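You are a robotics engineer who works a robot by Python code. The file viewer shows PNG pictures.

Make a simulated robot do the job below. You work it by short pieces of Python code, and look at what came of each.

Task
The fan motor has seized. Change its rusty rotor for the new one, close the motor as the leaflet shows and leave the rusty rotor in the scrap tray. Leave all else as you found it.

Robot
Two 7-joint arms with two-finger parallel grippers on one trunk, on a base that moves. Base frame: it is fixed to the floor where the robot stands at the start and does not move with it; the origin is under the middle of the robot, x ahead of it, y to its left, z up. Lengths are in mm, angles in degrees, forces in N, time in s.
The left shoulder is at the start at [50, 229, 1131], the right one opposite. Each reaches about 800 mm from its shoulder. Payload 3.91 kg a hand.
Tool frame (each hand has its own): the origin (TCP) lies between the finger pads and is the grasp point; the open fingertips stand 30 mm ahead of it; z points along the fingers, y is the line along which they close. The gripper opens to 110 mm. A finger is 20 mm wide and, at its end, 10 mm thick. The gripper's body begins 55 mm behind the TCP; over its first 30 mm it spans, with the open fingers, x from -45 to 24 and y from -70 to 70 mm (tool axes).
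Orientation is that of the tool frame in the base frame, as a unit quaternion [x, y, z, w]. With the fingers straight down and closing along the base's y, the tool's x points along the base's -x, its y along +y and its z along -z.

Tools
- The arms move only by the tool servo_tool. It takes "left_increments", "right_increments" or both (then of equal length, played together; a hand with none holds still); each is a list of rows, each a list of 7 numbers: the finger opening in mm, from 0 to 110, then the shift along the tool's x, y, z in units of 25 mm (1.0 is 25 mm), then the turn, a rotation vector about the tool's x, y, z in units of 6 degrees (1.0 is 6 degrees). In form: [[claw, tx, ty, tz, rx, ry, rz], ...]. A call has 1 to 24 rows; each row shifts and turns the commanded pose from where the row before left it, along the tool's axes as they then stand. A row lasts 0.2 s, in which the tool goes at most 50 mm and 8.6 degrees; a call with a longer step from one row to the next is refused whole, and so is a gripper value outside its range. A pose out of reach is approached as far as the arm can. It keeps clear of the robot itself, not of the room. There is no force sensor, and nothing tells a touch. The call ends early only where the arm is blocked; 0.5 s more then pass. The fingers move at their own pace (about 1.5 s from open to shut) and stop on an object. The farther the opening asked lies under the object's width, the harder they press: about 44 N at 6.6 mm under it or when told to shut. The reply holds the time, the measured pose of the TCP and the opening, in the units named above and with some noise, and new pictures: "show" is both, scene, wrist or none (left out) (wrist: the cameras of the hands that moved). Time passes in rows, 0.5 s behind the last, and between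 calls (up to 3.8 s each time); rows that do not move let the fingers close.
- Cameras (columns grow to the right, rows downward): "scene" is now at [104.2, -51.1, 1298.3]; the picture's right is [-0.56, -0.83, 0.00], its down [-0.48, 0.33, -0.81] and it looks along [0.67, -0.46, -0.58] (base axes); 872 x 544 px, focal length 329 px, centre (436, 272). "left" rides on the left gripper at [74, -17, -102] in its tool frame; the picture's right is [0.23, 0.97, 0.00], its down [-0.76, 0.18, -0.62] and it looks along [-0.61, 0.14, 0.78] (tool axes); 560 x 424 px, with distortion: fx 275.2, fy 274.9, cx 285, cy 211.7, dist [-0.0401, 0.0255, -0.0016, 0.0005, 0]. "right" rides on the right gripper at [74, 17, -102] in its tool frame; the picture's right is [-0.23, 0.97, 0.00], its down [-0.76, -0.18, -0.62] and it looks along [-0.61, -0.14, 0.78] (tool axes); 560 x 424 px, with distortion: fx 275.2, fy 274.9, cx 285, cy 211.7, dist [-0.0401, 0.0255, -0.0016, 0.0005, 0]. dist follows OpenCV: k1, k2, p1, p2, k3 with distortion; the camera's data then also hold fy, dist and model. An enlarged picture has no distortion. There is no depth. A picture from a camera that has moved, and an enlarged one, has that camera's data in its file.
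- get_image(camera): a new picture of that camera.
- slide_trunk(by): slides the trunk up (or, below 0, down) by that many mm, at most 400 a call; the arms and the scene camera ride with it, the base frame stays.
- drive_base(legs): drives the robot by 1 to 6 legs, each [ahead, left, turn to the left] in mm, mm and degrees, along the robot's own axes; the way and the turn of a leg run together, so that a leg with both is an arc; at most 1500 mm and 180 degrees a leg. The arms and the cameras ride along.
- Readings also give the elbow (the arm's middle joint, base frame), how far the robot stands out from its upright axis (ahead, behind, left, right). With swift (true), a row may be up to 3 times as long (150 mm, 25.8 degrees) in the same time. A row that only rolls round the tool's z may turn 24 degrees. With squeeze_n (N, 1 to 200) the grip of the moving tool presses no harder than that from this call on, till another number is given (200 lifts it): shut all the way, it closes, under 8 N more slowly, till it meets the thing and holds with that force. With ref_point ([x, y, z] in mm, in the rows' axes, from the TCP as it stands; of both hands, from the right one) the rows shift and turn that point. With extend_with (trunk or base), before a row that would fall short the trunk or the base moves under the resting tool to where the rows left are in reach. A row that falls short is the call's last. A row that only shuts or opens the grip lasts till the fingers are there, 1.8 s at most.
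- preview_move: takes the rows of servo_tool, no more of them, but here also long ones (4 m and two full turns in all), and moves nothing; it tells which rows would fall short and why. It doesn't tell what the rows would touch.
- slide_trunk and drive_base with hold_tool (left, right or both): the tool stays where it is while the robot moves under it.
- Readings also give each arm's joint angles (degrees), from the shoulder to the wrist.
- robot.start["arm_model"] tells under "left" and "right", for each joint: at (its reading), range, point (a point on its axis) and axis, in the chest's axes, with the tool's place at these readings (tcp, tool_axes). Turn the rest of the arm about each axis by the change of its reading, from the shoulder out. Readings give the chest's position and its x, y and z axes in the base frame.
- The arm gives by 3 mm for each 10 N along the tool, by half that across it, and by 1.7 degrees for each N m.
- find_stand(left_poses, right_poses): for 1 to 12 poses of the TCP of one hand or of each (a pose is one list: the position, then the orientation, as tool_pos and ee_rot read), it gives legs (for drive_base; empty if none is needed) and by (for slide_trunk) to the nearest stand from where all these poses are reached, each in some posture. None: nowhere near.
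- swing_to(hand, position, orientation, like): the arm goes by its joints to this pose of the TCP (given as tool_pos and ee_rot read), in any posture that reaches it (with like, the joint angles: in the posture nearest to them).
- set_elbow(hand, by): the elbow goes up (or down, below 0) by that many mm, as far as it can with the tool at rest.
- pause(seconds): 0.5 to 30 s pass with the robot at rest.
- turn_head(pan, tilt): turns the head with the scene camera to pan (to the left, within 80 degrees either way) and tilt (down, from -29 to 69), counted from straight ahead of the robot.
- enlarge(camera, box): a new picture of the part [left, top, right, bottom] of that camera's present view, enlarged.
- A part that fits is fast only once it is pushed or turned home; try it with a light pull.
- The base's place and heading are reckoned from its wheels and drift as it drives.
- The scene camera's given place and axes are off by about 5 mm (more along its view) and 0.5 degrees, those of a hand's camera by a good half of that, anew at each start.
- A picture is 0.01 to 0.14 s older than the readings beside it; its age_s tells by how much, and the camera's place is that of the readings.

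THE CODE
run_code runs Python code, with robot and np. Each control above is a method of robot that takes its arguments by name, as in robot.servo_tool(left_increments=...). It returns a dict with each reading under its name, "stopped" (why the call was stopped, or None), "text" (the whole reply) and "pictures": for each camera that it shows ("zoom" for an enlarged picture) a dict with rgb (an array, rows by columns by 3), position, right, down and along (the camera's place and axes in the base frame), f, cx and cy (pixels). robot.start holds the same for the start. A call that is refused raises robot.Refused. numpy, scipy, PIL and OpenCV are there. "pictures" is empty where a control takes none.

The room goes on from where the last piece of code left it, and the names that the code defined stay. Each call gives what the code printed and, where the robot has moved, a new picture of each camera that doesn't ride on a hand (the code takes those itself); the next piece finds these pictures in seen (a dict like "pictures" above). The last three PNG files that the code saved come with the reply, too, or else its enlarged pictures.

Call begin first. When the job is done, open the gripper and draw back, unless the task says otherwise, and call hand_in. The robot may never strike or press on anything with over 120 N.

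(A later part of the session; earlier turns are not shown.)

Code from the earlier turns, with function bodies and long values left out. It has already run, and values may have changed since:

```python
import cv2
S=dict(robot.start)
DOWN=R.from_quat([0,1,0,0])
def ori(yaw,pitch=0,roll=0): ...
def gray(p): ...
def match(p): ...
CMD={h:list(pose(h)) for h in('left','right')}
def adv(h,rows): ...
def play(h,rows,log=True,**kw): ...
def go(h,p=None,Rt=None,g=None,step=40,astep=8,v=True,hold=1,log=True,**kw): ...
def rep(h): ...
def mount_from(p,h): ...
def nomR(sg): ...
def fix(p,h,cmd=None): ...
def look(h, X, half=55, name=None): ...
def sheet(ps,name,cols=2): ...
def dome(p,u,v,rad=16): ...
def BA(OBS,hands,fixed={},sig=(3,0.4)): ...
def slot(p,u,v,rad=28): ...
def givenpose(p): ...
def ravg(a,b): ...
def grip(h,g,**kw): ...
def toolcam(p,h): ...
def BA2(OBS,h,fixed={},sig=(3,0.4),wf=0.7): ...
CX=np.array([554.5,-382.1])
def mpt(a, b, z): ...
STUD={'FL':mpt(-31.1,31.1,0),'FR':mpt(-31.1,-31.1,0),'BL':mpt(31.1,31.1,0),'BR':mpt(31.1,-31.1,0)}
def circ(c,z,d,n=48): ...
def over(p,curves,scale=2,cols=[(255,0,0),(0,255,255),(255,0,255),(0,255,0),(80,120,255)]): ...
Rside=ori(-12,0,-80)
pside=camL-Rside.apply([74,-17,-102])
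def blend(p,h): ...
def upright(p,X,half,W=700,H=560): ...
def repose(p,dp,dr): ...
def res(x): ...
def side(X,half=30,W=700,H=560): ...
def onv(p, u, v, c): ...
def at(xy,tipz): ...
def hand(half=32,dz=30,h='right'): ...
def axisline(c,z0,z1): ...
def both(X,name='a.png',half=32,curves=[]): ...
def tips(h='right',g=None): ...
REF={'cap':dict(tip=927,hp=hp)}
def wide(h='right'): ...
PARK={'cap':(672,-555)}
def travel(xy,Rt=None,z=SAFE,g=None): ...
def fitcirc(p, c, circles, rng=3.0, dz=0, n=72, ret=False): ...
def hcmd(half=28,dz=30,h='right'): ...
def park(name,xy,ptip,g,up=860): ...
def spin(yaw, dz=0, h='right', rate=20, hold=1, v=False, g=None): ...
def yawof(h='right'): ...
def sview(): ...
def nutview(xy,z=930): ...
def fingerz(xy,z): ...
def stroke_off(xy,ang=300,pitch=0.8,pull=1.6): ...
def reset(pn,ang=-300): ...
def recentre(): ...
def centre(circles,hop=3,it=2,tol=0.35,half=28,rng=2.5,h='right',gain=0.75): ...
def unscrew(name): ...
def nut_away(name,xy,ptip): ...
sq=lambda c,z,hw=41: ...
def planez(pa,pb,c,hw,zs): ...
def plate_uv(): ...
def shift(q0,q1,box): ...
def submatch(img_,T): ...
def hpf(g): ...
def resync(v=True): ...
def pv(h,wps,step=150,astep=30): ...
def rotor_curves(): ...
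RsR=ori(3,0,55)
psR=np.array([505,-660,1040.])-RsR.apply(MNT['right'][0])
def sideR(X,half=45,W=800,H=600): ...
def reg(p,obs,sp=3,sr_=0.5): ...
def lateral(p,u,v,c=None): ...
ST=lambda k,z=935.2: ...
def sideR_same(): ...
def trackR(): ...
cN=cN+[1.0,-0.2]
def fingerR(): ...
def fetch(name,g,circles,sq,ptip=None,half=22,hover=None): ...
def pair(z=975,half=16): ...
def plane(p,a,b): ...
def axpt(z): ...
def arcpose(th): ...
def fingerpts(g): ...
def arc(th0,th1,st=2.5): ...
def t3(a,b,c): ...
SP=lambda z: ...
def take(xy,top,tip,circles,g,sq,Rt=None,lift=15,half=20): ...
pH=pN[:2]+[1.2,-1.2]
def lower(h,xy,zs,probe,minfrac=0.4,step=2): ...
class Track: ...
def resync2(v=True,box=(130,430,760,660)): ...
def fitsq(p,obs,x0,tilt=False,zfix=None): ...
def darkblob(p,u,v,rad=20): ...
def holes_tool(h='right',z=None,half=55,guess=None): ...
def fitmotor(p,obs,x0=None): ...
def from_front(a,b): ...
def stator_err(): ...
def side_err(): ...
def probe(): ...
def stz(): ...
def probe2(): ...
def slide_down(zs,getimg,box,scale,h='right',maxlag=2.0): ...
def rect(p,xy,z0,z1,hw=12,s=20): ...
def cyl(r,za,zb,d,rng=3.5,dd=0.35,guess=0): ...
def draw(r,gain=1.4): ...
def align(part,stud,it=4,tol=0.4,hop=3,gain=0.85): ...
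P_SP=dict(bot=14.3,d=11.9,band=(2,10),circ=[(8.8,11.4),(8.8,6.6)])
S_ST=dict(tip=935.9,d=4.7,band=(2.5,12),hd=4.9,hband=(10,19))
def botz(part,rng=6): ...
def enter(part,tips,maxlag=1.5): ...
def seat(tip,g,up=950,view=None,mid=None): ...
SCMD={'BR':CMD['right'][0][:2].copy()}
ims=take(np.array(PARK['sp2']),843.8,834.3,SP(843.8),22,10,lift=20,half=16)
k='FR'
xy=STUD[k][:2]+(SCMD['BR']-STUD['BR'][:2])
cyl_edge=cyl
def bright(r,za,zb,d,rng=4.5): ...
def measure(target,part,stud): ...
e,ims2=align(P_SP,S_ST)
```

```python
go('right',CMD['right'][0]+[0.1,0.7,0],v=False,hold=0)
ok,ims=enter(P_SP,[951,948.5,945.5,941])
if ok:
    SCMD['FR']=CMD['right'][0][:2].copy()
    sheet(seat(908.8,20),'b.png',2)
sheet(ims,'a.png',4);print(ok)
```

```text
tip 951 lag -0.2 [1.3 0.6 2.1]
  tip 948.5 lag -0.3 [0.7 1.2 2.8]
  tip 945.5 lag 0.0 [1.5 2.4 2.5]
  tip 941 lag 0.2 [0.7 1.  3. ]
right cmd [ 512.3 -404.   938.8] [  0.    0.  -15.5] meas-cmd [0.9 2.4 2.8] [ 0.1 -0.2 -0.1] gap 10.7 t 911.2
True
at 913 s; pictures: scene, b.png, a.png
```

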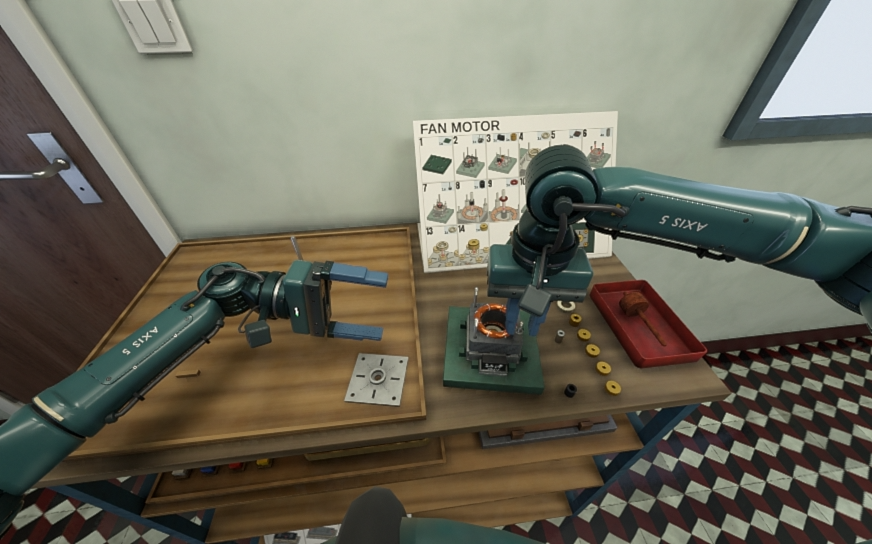

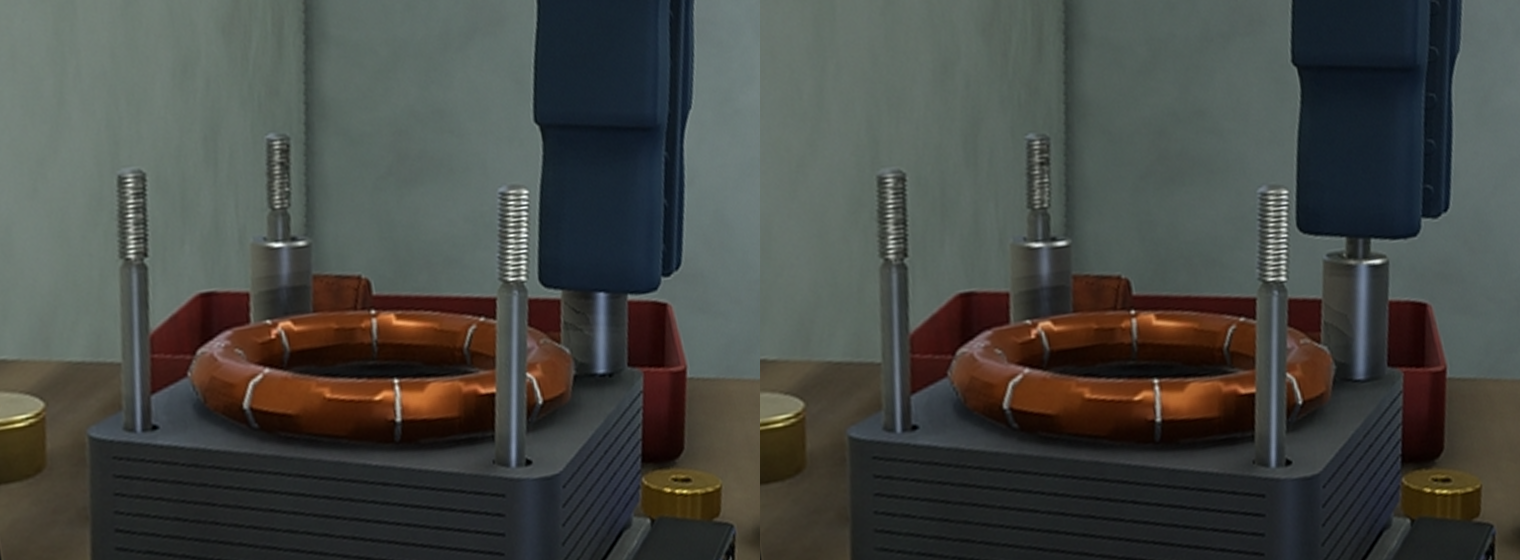

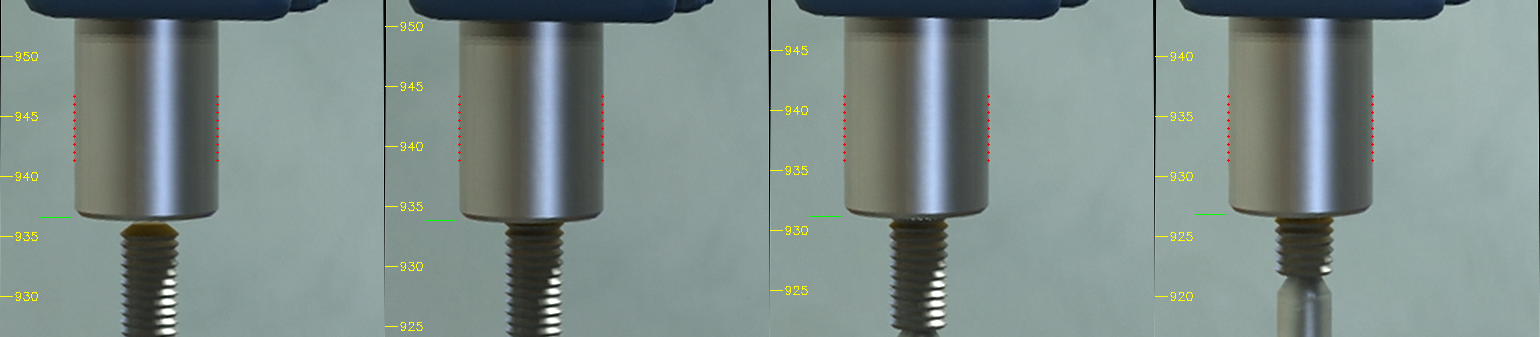

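```python
go('right',at(CMD['right'][0],945),step=8,hold=0,v=False)
ims=take(np.array(PARK['sp3']),843.8,834.3,SP(843.8),22,10,lift=20,half=16)
assert 10<S['right_finger_gap']<13
k='BL';xy=STUD[k][:2]+[-3.7,-0.4]
travel(xy);go('right',at(xy,960),step=12,hold=0,v=False);go('right',at(xy,954),step=4,hold=2)
e,ims2=align(P_SP,S_ST,it=3,tol=0.6,gain=0.7)
sheet([ims[1]]+ims2,'a.png',3)
```

```text
off [-1.32  0.72] sc 9.0;  off [-0.3   0.42] sc 9.4;
  off [ 1.52 -0.04] sc 8.9;  off [-0.28  0.44] sc 8.3;  off [-0.28  0.32] sc 8.4;
right cmd [ 547.4 -503.8  864.3] [  0.    0.  -15.5] meas-cmd [1.8 1.2 2.4] [ 0.2 -0.3 -0.1] gap 11.1 t 925.0
right cmd [ 589.1 -360.8  984. ] [  0.    0.  -15.5] meas-cmd [2.  0.9 1. ] [ 0.2 -0.3 -0.1] gap 11.0 t 931.6
  side -4.6 -4.15 hand -0.56 -0.2 -> move [-0.43 -0.18]
at 932 s; pictures: scene, a.png
```

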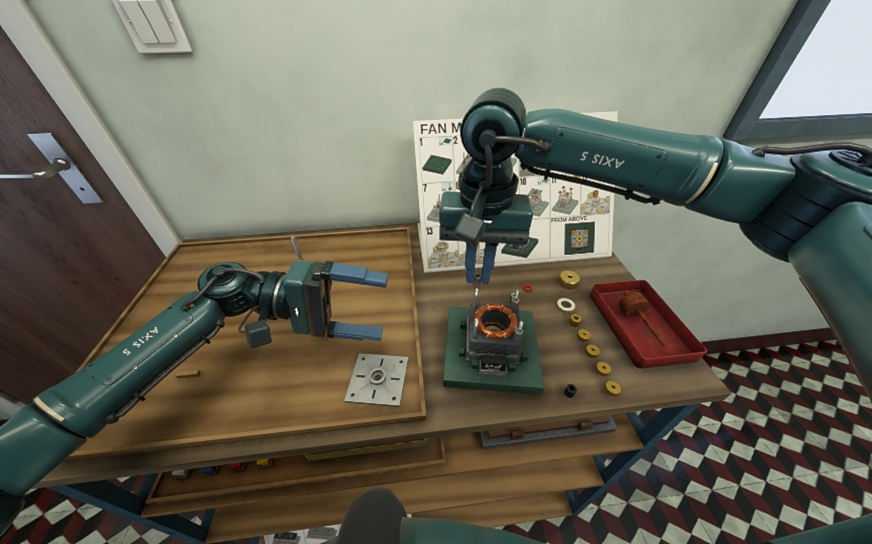

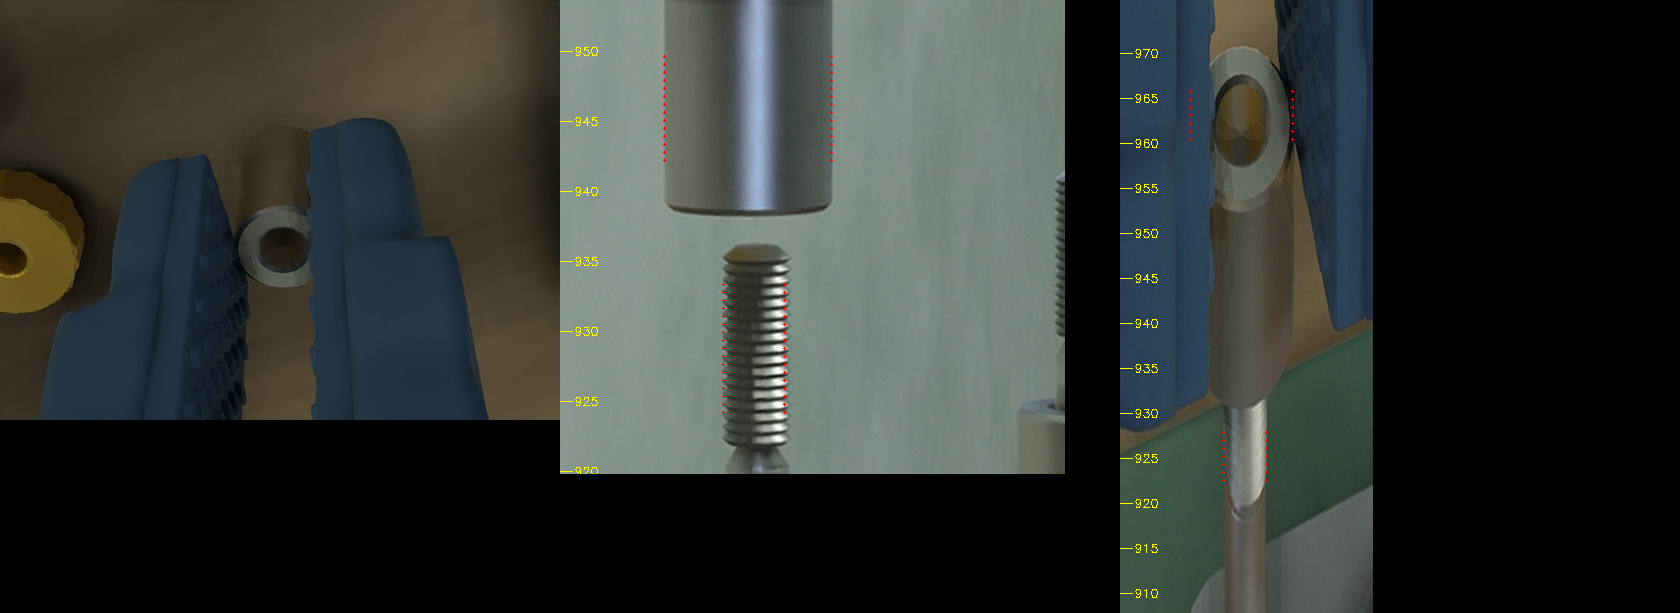

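```python
go('right',CMD['right'][0]+[-0.4,-0.1,0],v=False,hold=0)
ok,ims=enter(P_SP,[951,948.5,945.5,941])
if ok:
    SCMD['BL']=CMD['right'][0][:2].copy()
    sheet(seat(908.8,20),'b.png',2)
else: sheet(ims,'a.png',4)
print(ok)
```

```text
tip 951 lag -0.6 [2.  0.2 1.1]
  tip 948.5 lag -1.4 [1.8 2.3 2.1]
  tip 945.5 lag -0.8 [1.4 1.6 2.2]
  tip 941 lag -1.4 [1.6 2.2 0.6]
right cmd [ 588.7 -360.9  938.8] [  0.    0.  -15.5] meas-cmd [1.4 2.5 2.3] [ 0.2 -0.3 -0.1] gap 11.0 t 937.9
True
at 939 s; pictures: scene, b.png
```

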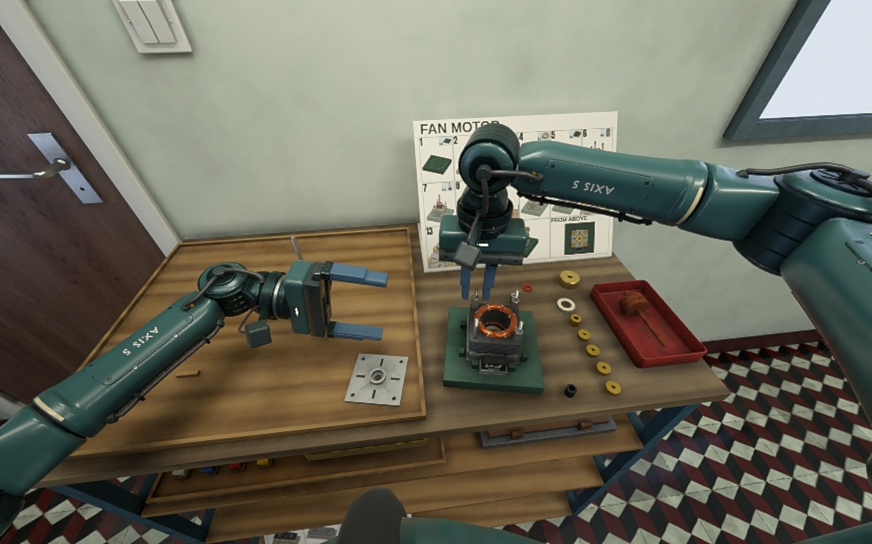

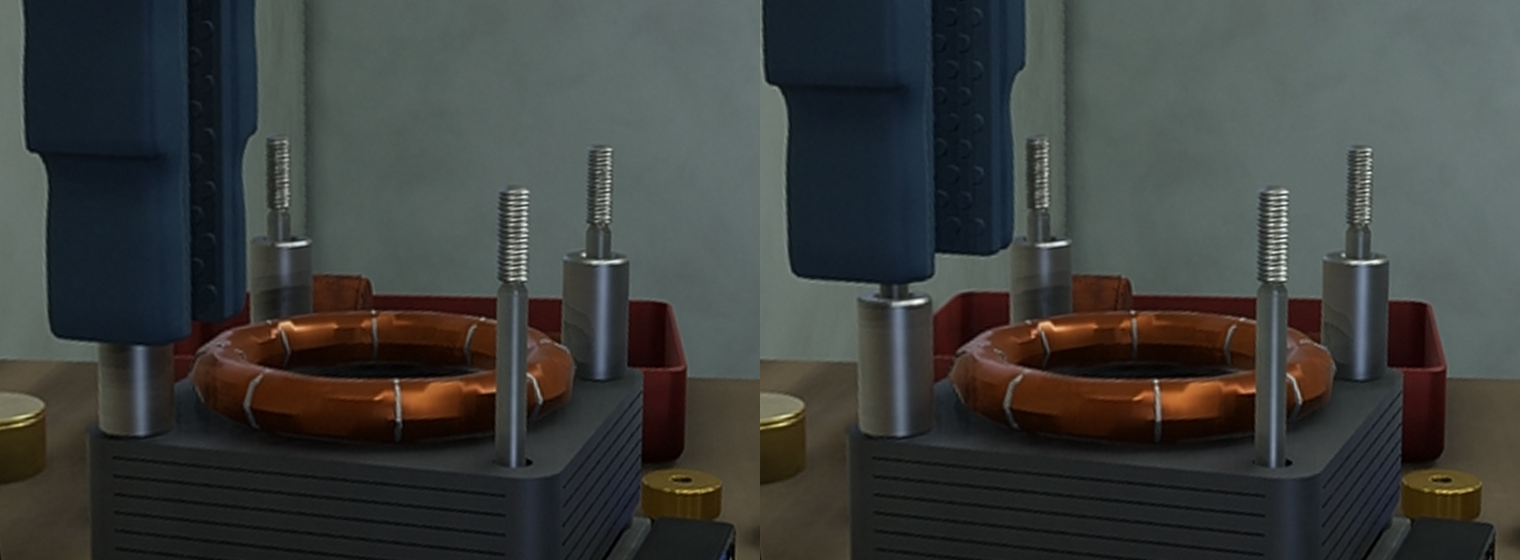

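```python
go('right',at(CMD['right'][0],945),step=8,hold=0,v=False)
R4=ori(20)
travel([650,-458],R4,g=22)
go('right',at([650,-458],915),R4,step=20,hold=2)
hp=look('right',[660,-470,830],55)
c4=fitcirc(hp,[649,-459],SP(843.8),rng=6);cw=fitcirc(hp,[678,-497],[(824.8,19.6),(824.8,9.6)],rng=12)
print(c4,cw)
sheet([over(hp,[circ(c4,843.8,11.4),circ(cw,824.8,19.6)],1.5),wide()],'a.png')
```

```text
right cmd [ 650. -458.  945.] [ 0.  0. 20.] meas-cmd [2.2 3.3 0.2] [-0.   0.1  0.1] gap 22.4 t 944.5
[ 648.76 -460.26] [ 680.76 -502.76]
at 945 s; pictures: scene, a.png
```

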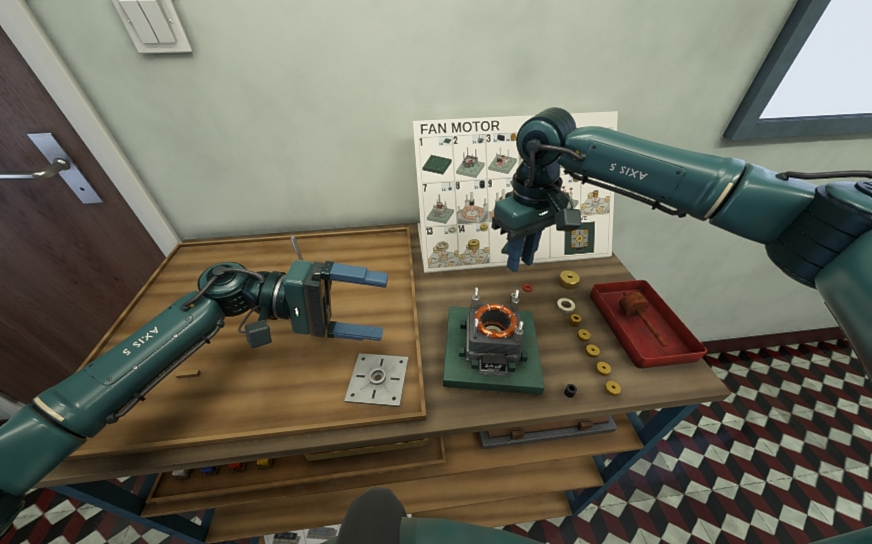

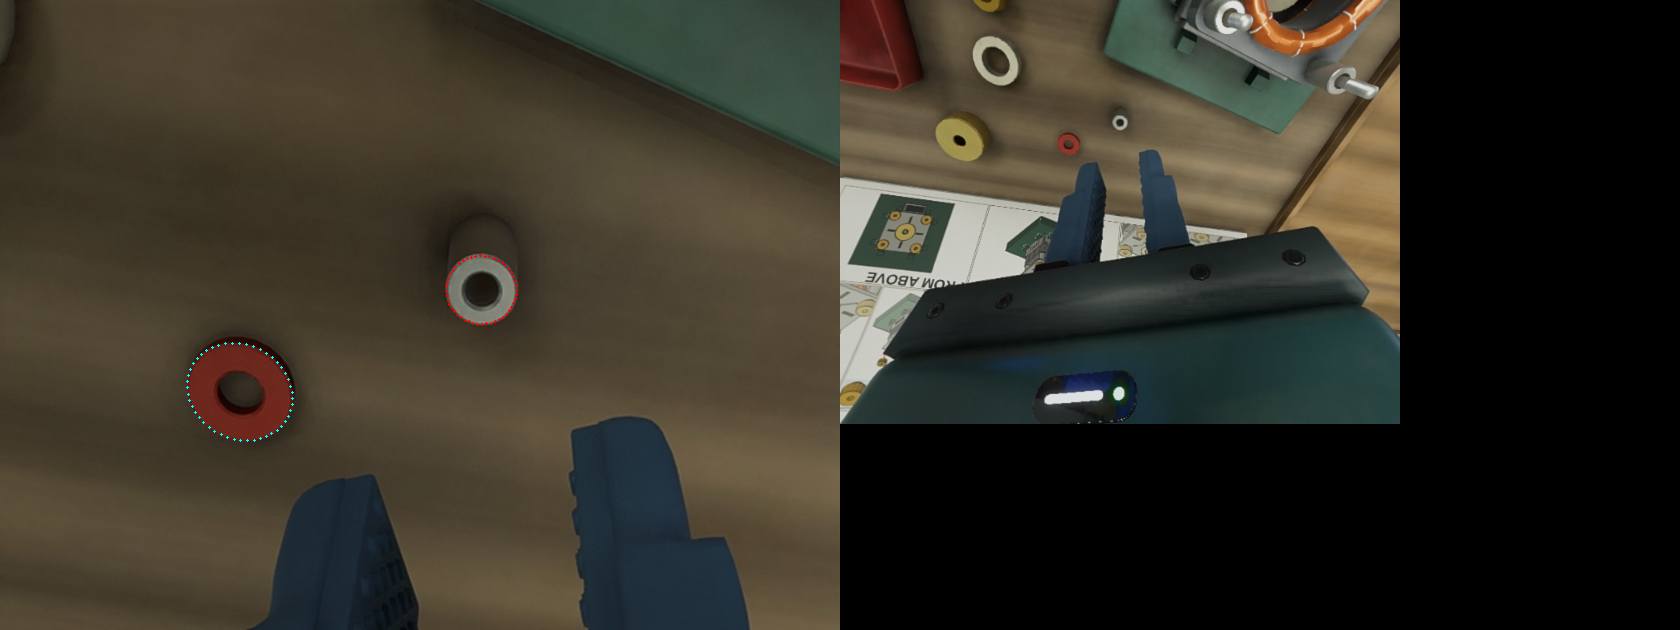

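```python
PARK['washer']=cw.copy()
go('right',at(c4,868),R4,step=15,hold=1,v=False)
go('right',at(c4,847),R4,step=8,hold=2,v=False)
centre(SP(843.8),half=20,it=1,tol=0.6,rng=4.5)
go('right',at(CMD['right'][0],834.3),R4,step=4,hold=2,v=False)
c,hp=centre(SP(843.8),half=16,it=2,tol=0.5)
grip('right',0,squeeze_n=10);rep('right')
go('right',at(CMD['right'][0],854),step=4,hold=1,v=False)
h1=hcmd(26)
assert 10<S['right_finger_gap']<13
k='FL';xy=STUD[k][:2]+[-3.8,-0.4]
travel(xy);go('right',at(xy,960),step=12,hold=0,v=False);go('right',at(xy,954),step=4,hold=2)
e,ims2=align(P_SP,S_ST,it=3,tol=0.6,gain=0.7)
sheet([h1]+ims2,'a.png',3)
```

```text
off [-0.9   0.78] sc 10.4;  off [-0.18 -0.06] sc 10.4;
  off [-0.1 -1.3] sc 9.3;  off [-0.58 -0.4 ] sc 9.5;  off [-0.46  0.44] sc 9.6;
right cmd [ 647.6 -460.9  864.3] [ 0.  0. 20.] meas-cmd [1.6 2.8 1.7] [-0.   0.1  0.1] gap 10.9 t 953.3
right cmd [ 529.  -344.2  984. ] [  0.    0.  -15.5] meas-cmd [ 1.2 -0.2  0.9] [ 0.1 -0.2 -0. ] gap 10.9 t 959.8
  side -3.75 -3.9 hand -0.44 -0.8 -> move [0.16 0.33]
at 960 s; pictures: scene, a.png
```

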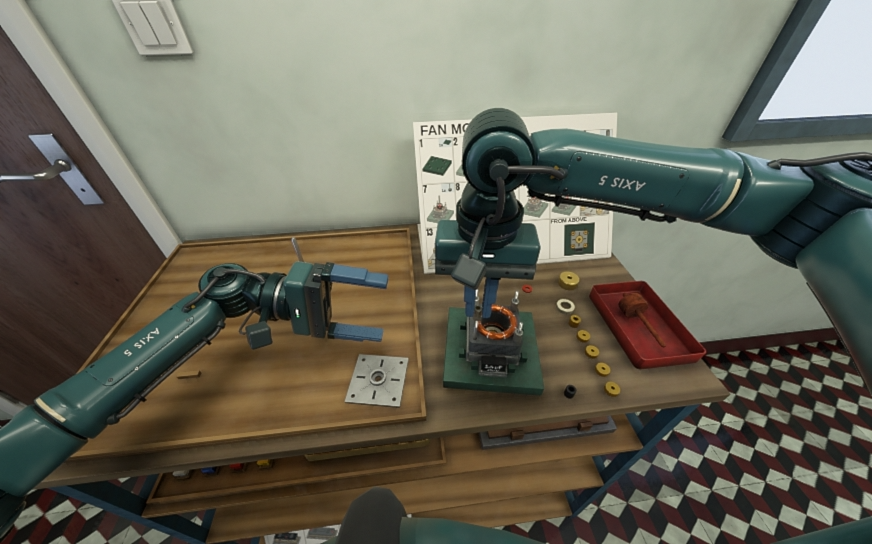

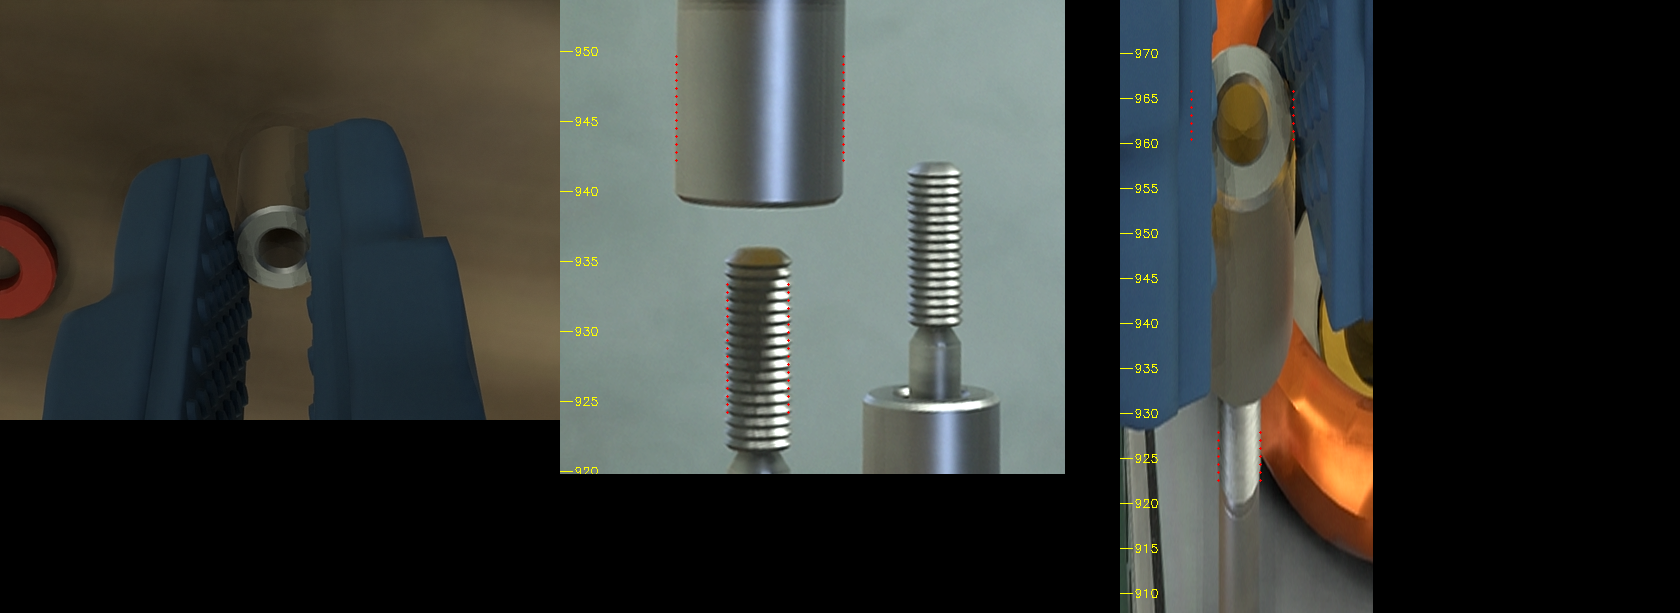

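```python
ok,ims=enter(P_SP,[951,948.5,945.5,941])
if ok:
    SCMD['FL']=CMD['right'][0][:2].copy()
    ims=seat(908.8,20)
    sheet(ims,'b.png',2)
else: sheet(ims,'a.png',4)
print(ok,SCMD,np.mean(list(SCMD.values()),0))
```

```text
tip 951 lag -0.2 [1.8 0.3 1.2]
  tip 948.5 lag -0.6 [0.9 1.1 1.3]
  tip 945.5 lag -1.6 [0.6 0.8 1. ]
  tip 941 lag -1.7 [1.1 2.4 1.4]
right cmd [ 529.  -344.2  938.8] [  0.    0.  -15.5] meas-cmd [1.5 2.3 1.2] [ 0.1 -0.2 -0. ] gap 10.5 t 965.9
True {'BR': array([ 572.42675008, -420.92136861]), 'FR': array([ 512.3066561 , -403.96929249]), 'BL': array([ 588.68002059, -360.9422064 ]), 'FL': array([ 529.0422064 , -344.21997941])} [ 550.61390829 -382.51321173]
at 967 s; pictures: scene, b.png
```

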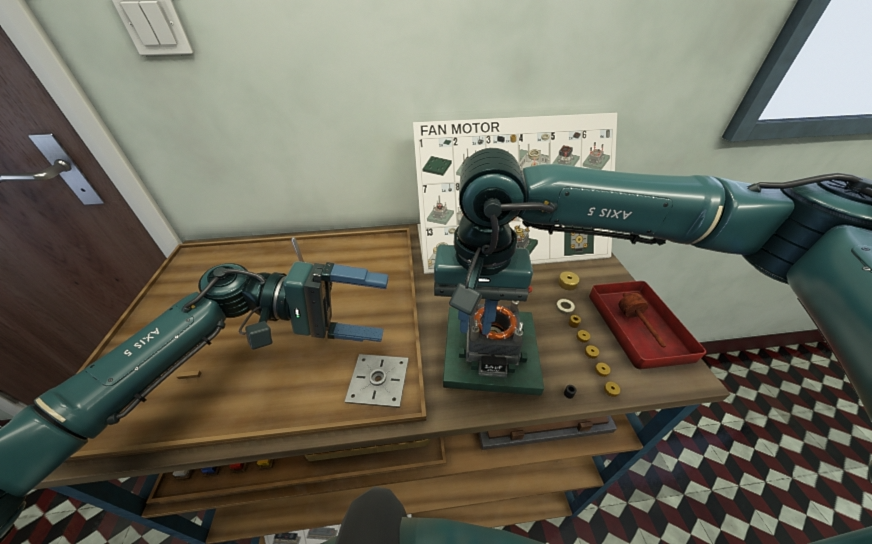

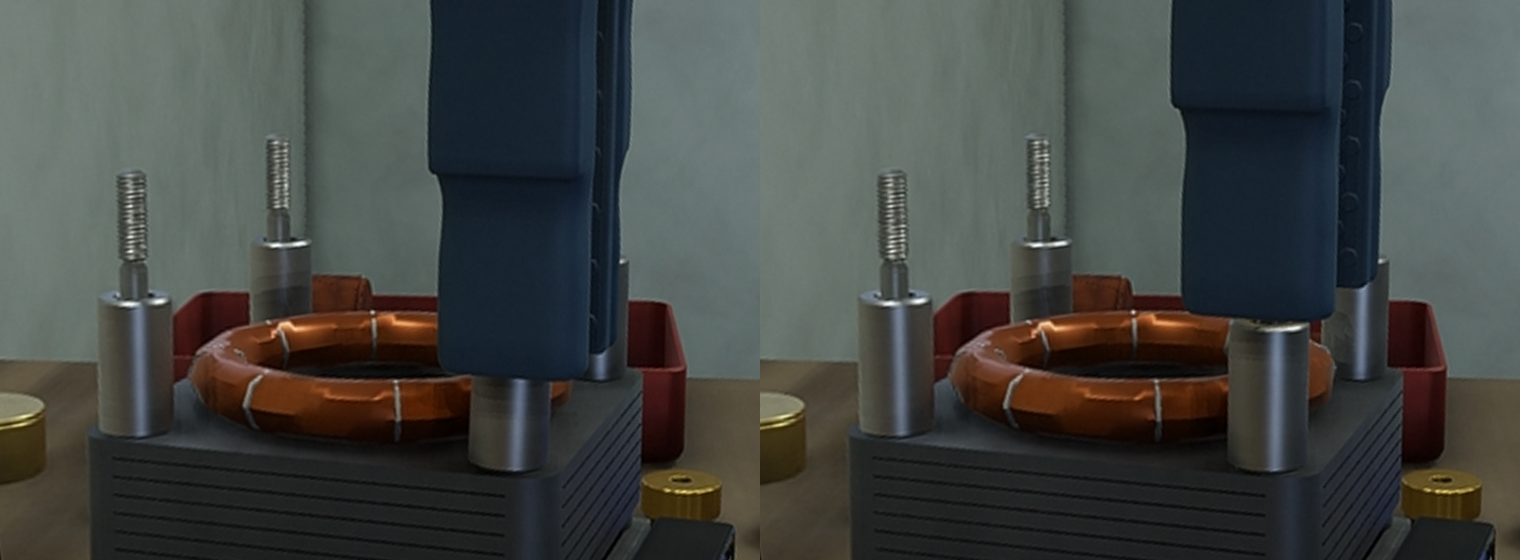

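```python
go('right',at(CMD['right'][0],945),step=8,hold=0,v=False)
cR=np.mean(list(SCMD.values()),0)
travel(cR);go('right',hold=2)
REF['spacers_side']=sview()
hp=look('right',[*cR,900],60)
print(psR,(RsR*DOWN.inv()).as_euler('xyz',degrees=True),pside,pH,cN,list(REF.keys()))
rep('left')
sheet([REF['spacers_side'],hp],'a.png')
```

```text
right cmd [ 550.6 -382.5 1020. ] [  0.    0.  -15.5] meas-cmd [1.6 1.2 2. ] [ 0.1 -0.2 -0. ] gap 19.3 t 970.9
[ 579.36458391 -580.94151281  963.34388913] [5.50000000e+01 1.27222187e-14 3.00000000e+00] [ 587.11187112 -190.75326356  933.54615408] [766.6 -69.3] [ 554.35 -382.5 ] ['cap', 'felt_side', 'felt', 'bush', 'FL', 'BR', 'FR', 'BL', 'plate_top', 'plate', 'open_side', 'open_side2', 'open_tip', 'washer', 'sleeve', 'bare_side', 'sp1', 'sp2', 'sp3', 'spacers_side']
left cmd [ 587.1 -190.8  933.5] [-80.   0. -12.] meas-cmd [ 1.1  1.9 -0.6] [ 0. -0.  0.] gap 109.9 t 970.9
at 971 s; pictures: scene, a.png
```

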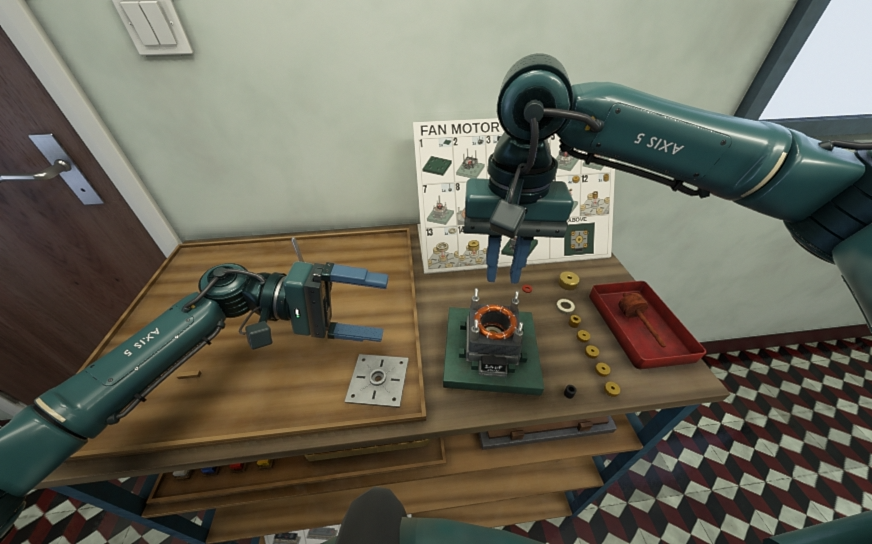

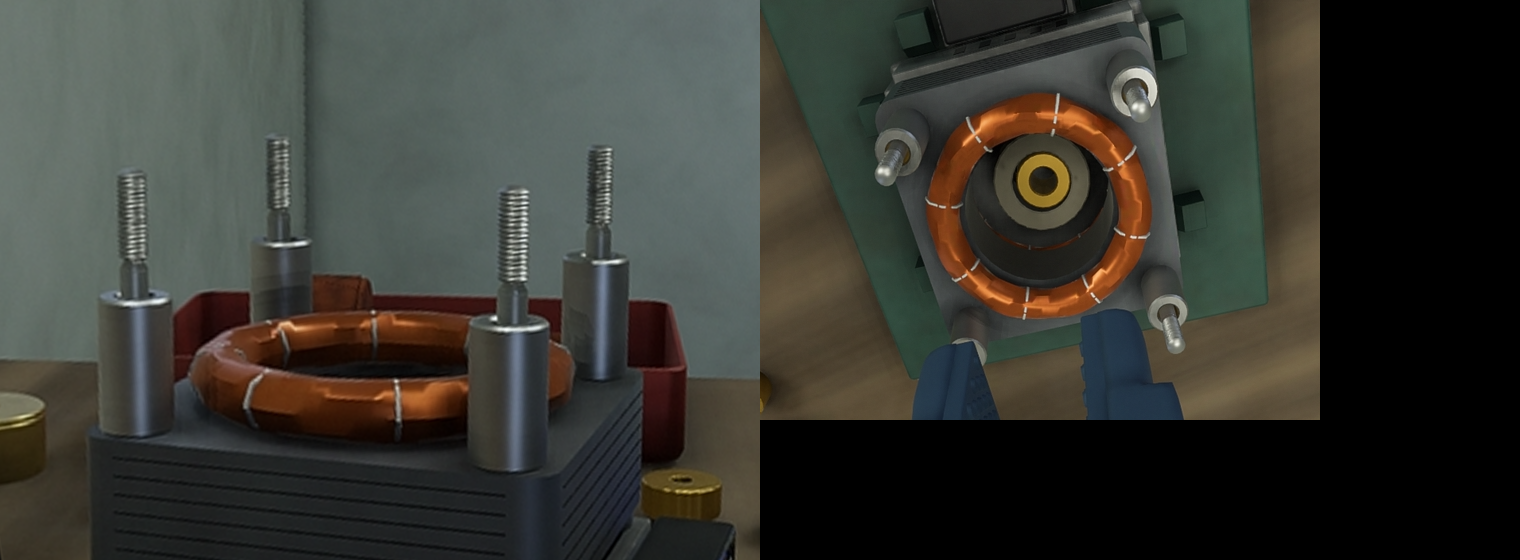

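```python
go('right',[560,-560,1060],ori(-10,0,20),g=110,v=False,hold=0)
go('right',psR+[0,0,50],RsR,v=False,hold=0)
go('right',psR,RsR,step=15,hold=2)
go('left',pside+[-20,30,90],Rside,v=False,hold=0)
go('left',[520,0,1080],ori(-5,0,-20),v=False,hold=0)
go('left',[740,-69.3,1040],ori(0),g=26,v=False,hold=0)
go('left',[*pH,1015],ori(0),step=15,hold=2)
hp=look('left',[*pH,915],60)
sr0=sideR([*CX,925])
sheet([hp,wide('left'),sr0],'a.png',2)
```

```text
right cmd [ 579.4 -580.9  963.3] [55.  0.  3.] meas-cmd [ 1.   1.5 -0.1] [ 0.3 -0.1  0. ] gap 109.7 t 975.2
left cmd [ 766.6  -69.3 1015. ] [ 0.  0. -0.] meas-cmd [-1.   0.1 -0.7] [-0.  -0.  -0.1] gap 26.1 t 981.4
at 981 s; pictures: scene, a.png
```

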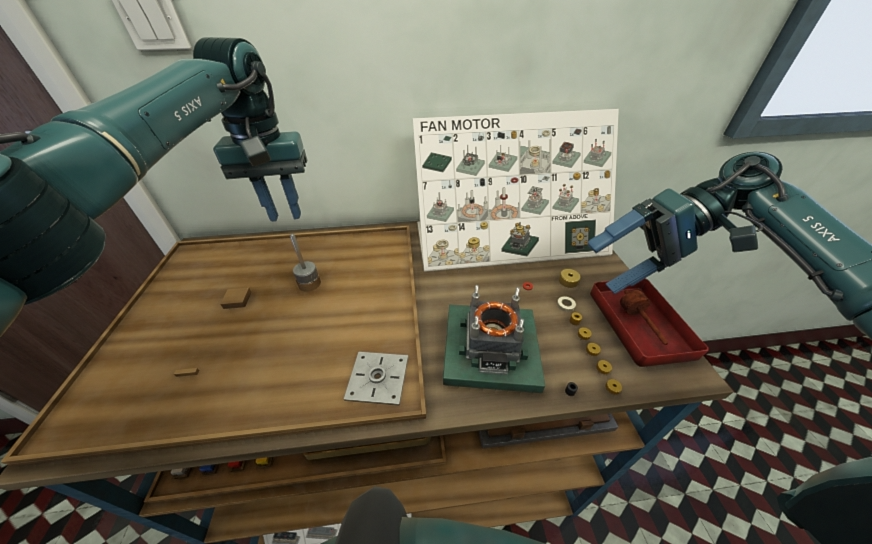

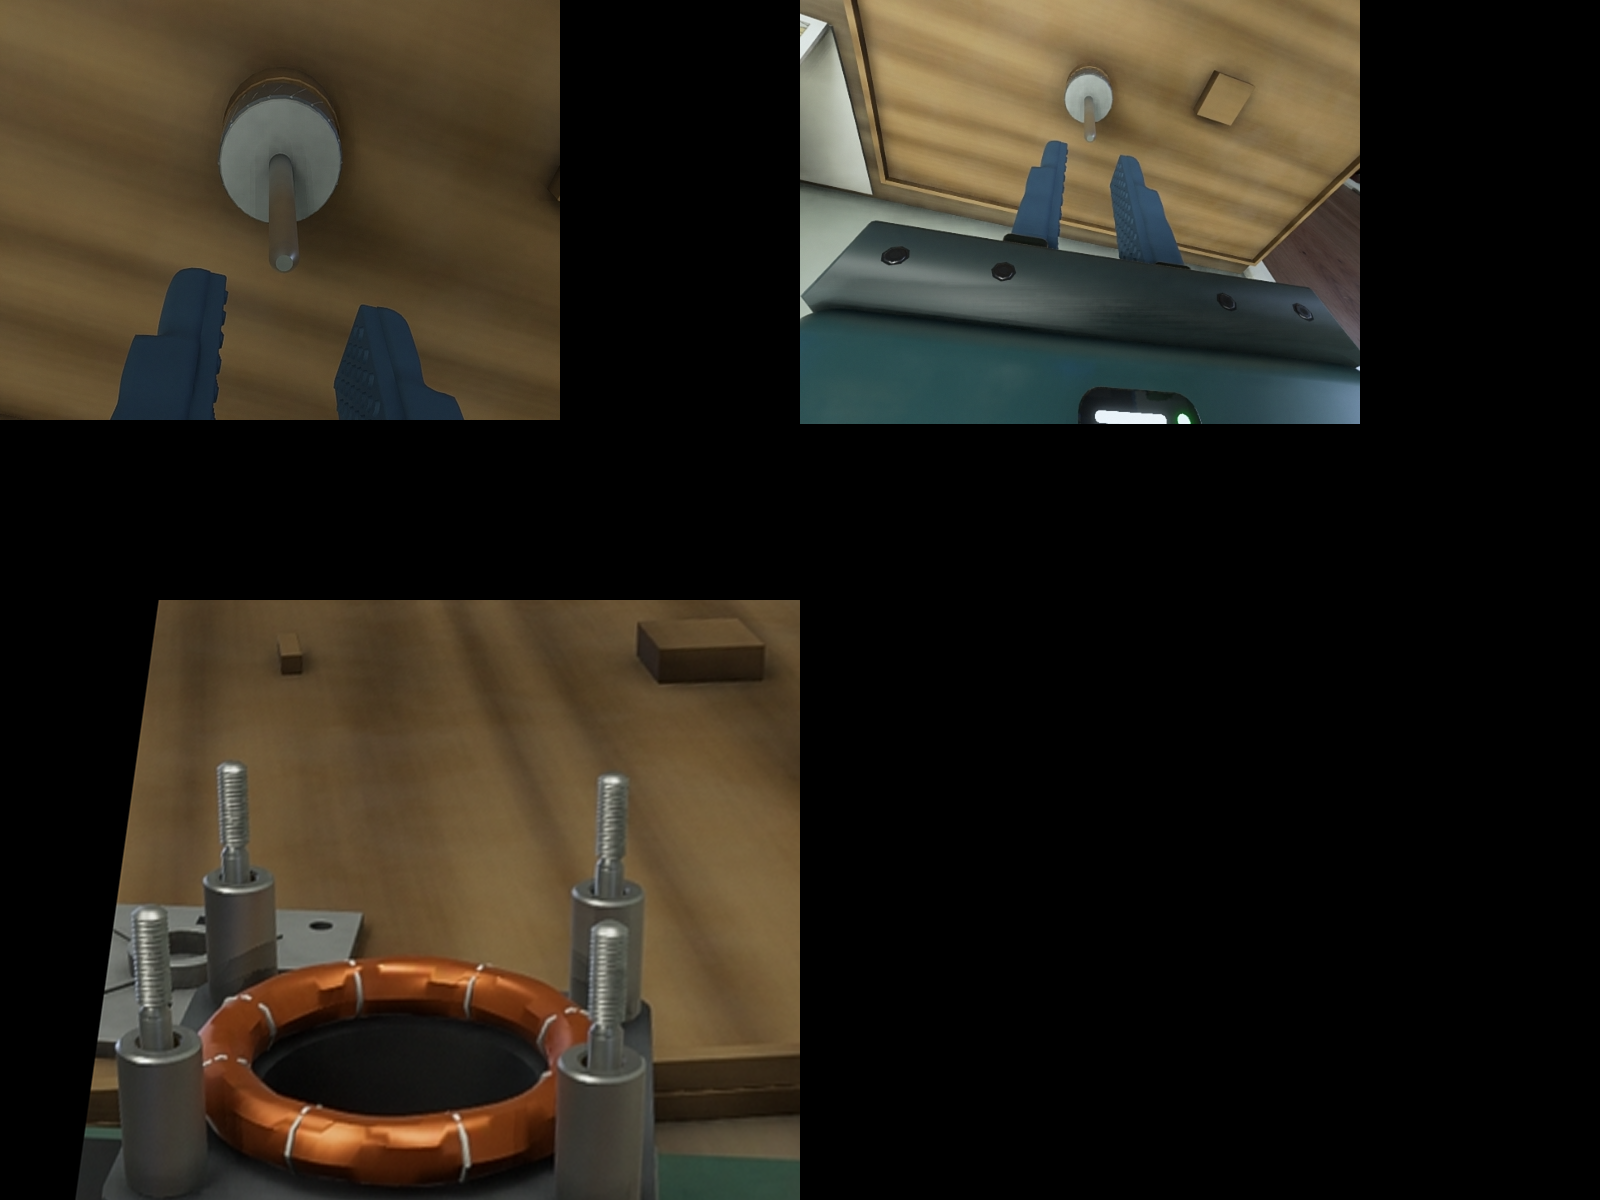

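```python
go('left',[*pH,985],step=10,hold=2,v=False)
hp=look('left',[*pH,912],42)
for d in (39,39.5,40,40.5,41,41.5,42):
    c,s_=fitcirc(hp,pH,[(872,d)],rng=4,ret=True);print(d,np.round(c,2),round(s_,2))
ct=fitcirc(hp,pH,[(951,5.5)],rng=4);print('top',ct)
r=rect(hp,pH,850,965,26,5)
go('left',[*pH,943],step=6,hold=2)
hp2=look('left',[*pH,905],45)
sheet([over(hp,[circ(pH,872,40),circ(pH,951,6)],1.3),draw(r),over(hp2,[circ(pH,872,40),circ(pH,951,6)],1.3)],'a.png',2)
```

```text
39 [765.9  -69.94] 6.48
39.5 [765.54 -68.8 ] 7.4
40 [766.02 -68.98] 9.37
40.5 [766.2  -68.98] 11.74
41 [766.26 -68.98] 11.44
41.5 [765.48 -69.1 ] 9.21
42 [765.54 -69.16] 8.75
top [765.78 -68.26]
left cmd [766.6 -69.3 943. ] [ 0.  0. -0.] meas-cmd [-0.7  0.   0.2] [-0.  -0.1 -0.1] gap 26.1 t 984.4
at 984 s; pictures: scene, a.png
```

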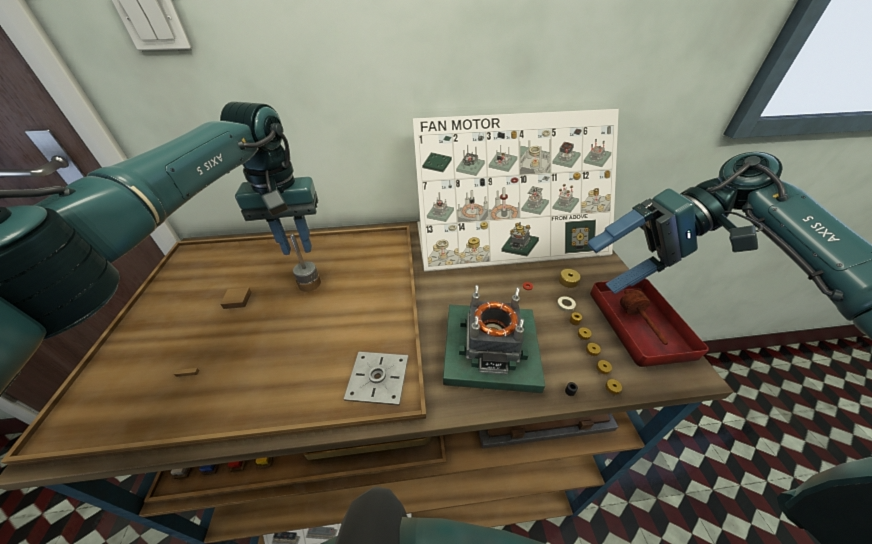

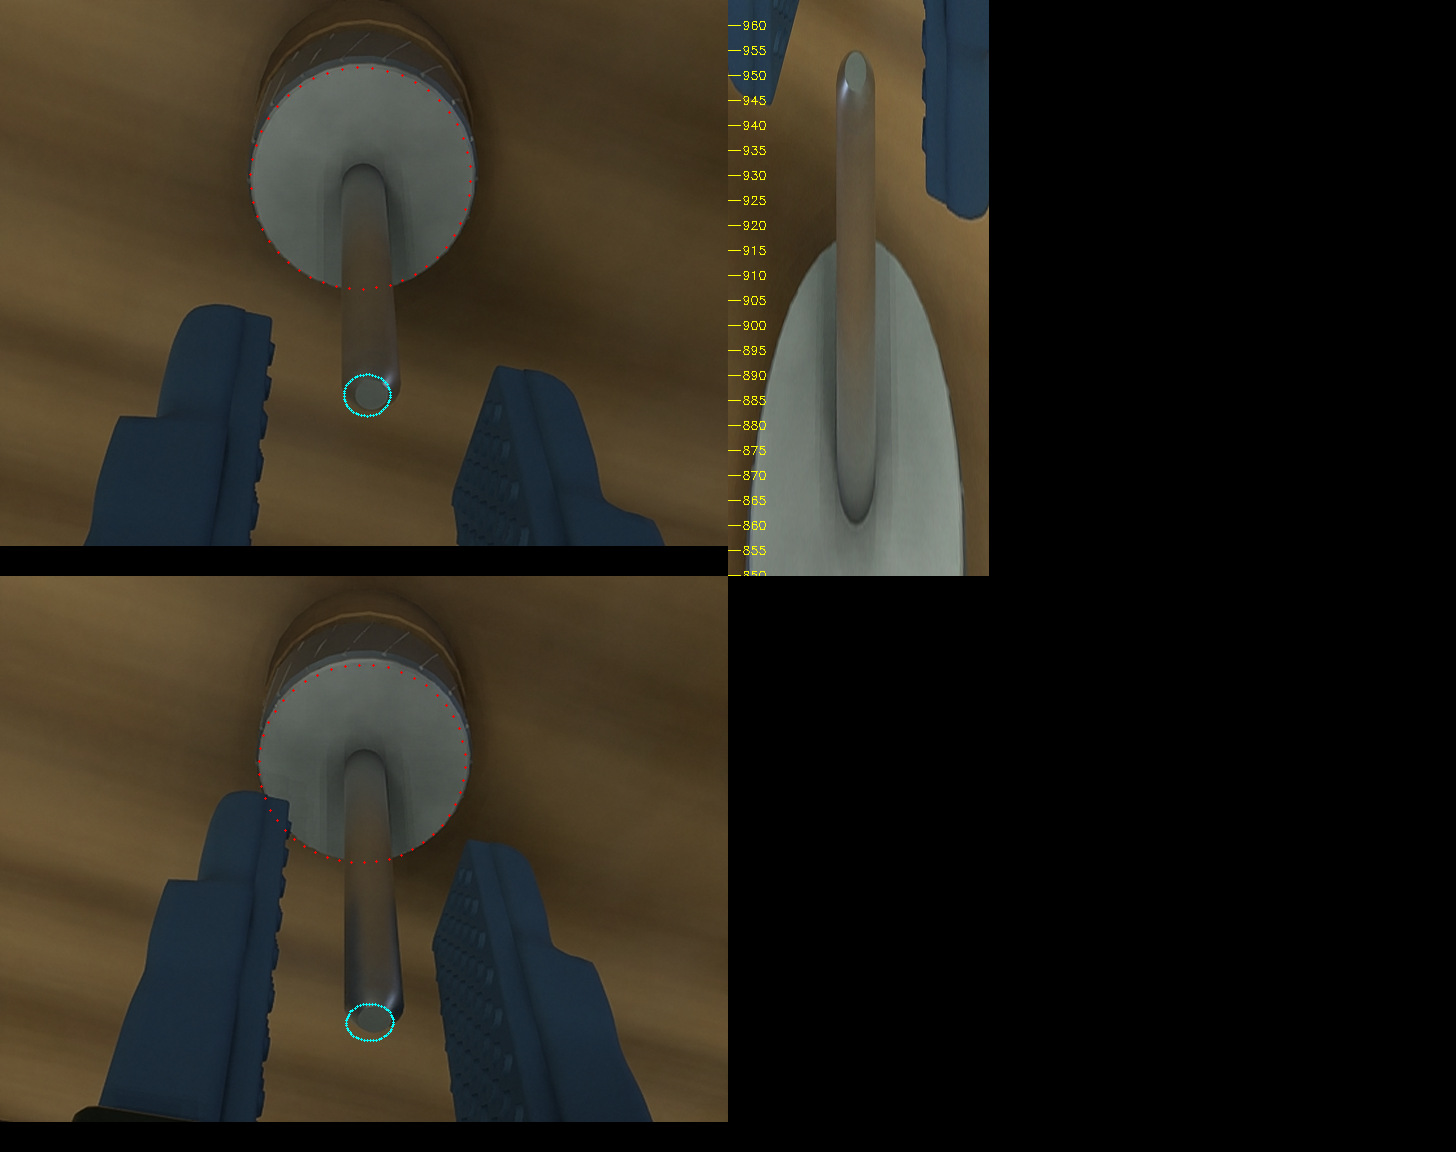

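```python
grip('left',0,squeeze_n=35);rep('left')
go('left',[*pH,953],step=3,hold=0,v=False);go('left',[*pH,990],step=8,hold=2)
hp=look('left',[*pH,915],60)
sc=look('scene',[*pH,900],80)
sheet([hp,sc],'a.png',2)
```

```text
left cmd [766.6 -69.3 943. ] [ 0.  0. -0.] meas-cmd [-0.4  0.4  0. ] [0.1 0.1 0. ] gap 7.5 t 985.7
left cmd [766.6 -69.3 990. ] [ 0.  0. -0.] meas-cmd [ 0.5 -0.2 -0.1] [-0.  -0.  -0.1] gap 7.3 t 988.1
at 988 s; pictures: scene, a.png
```

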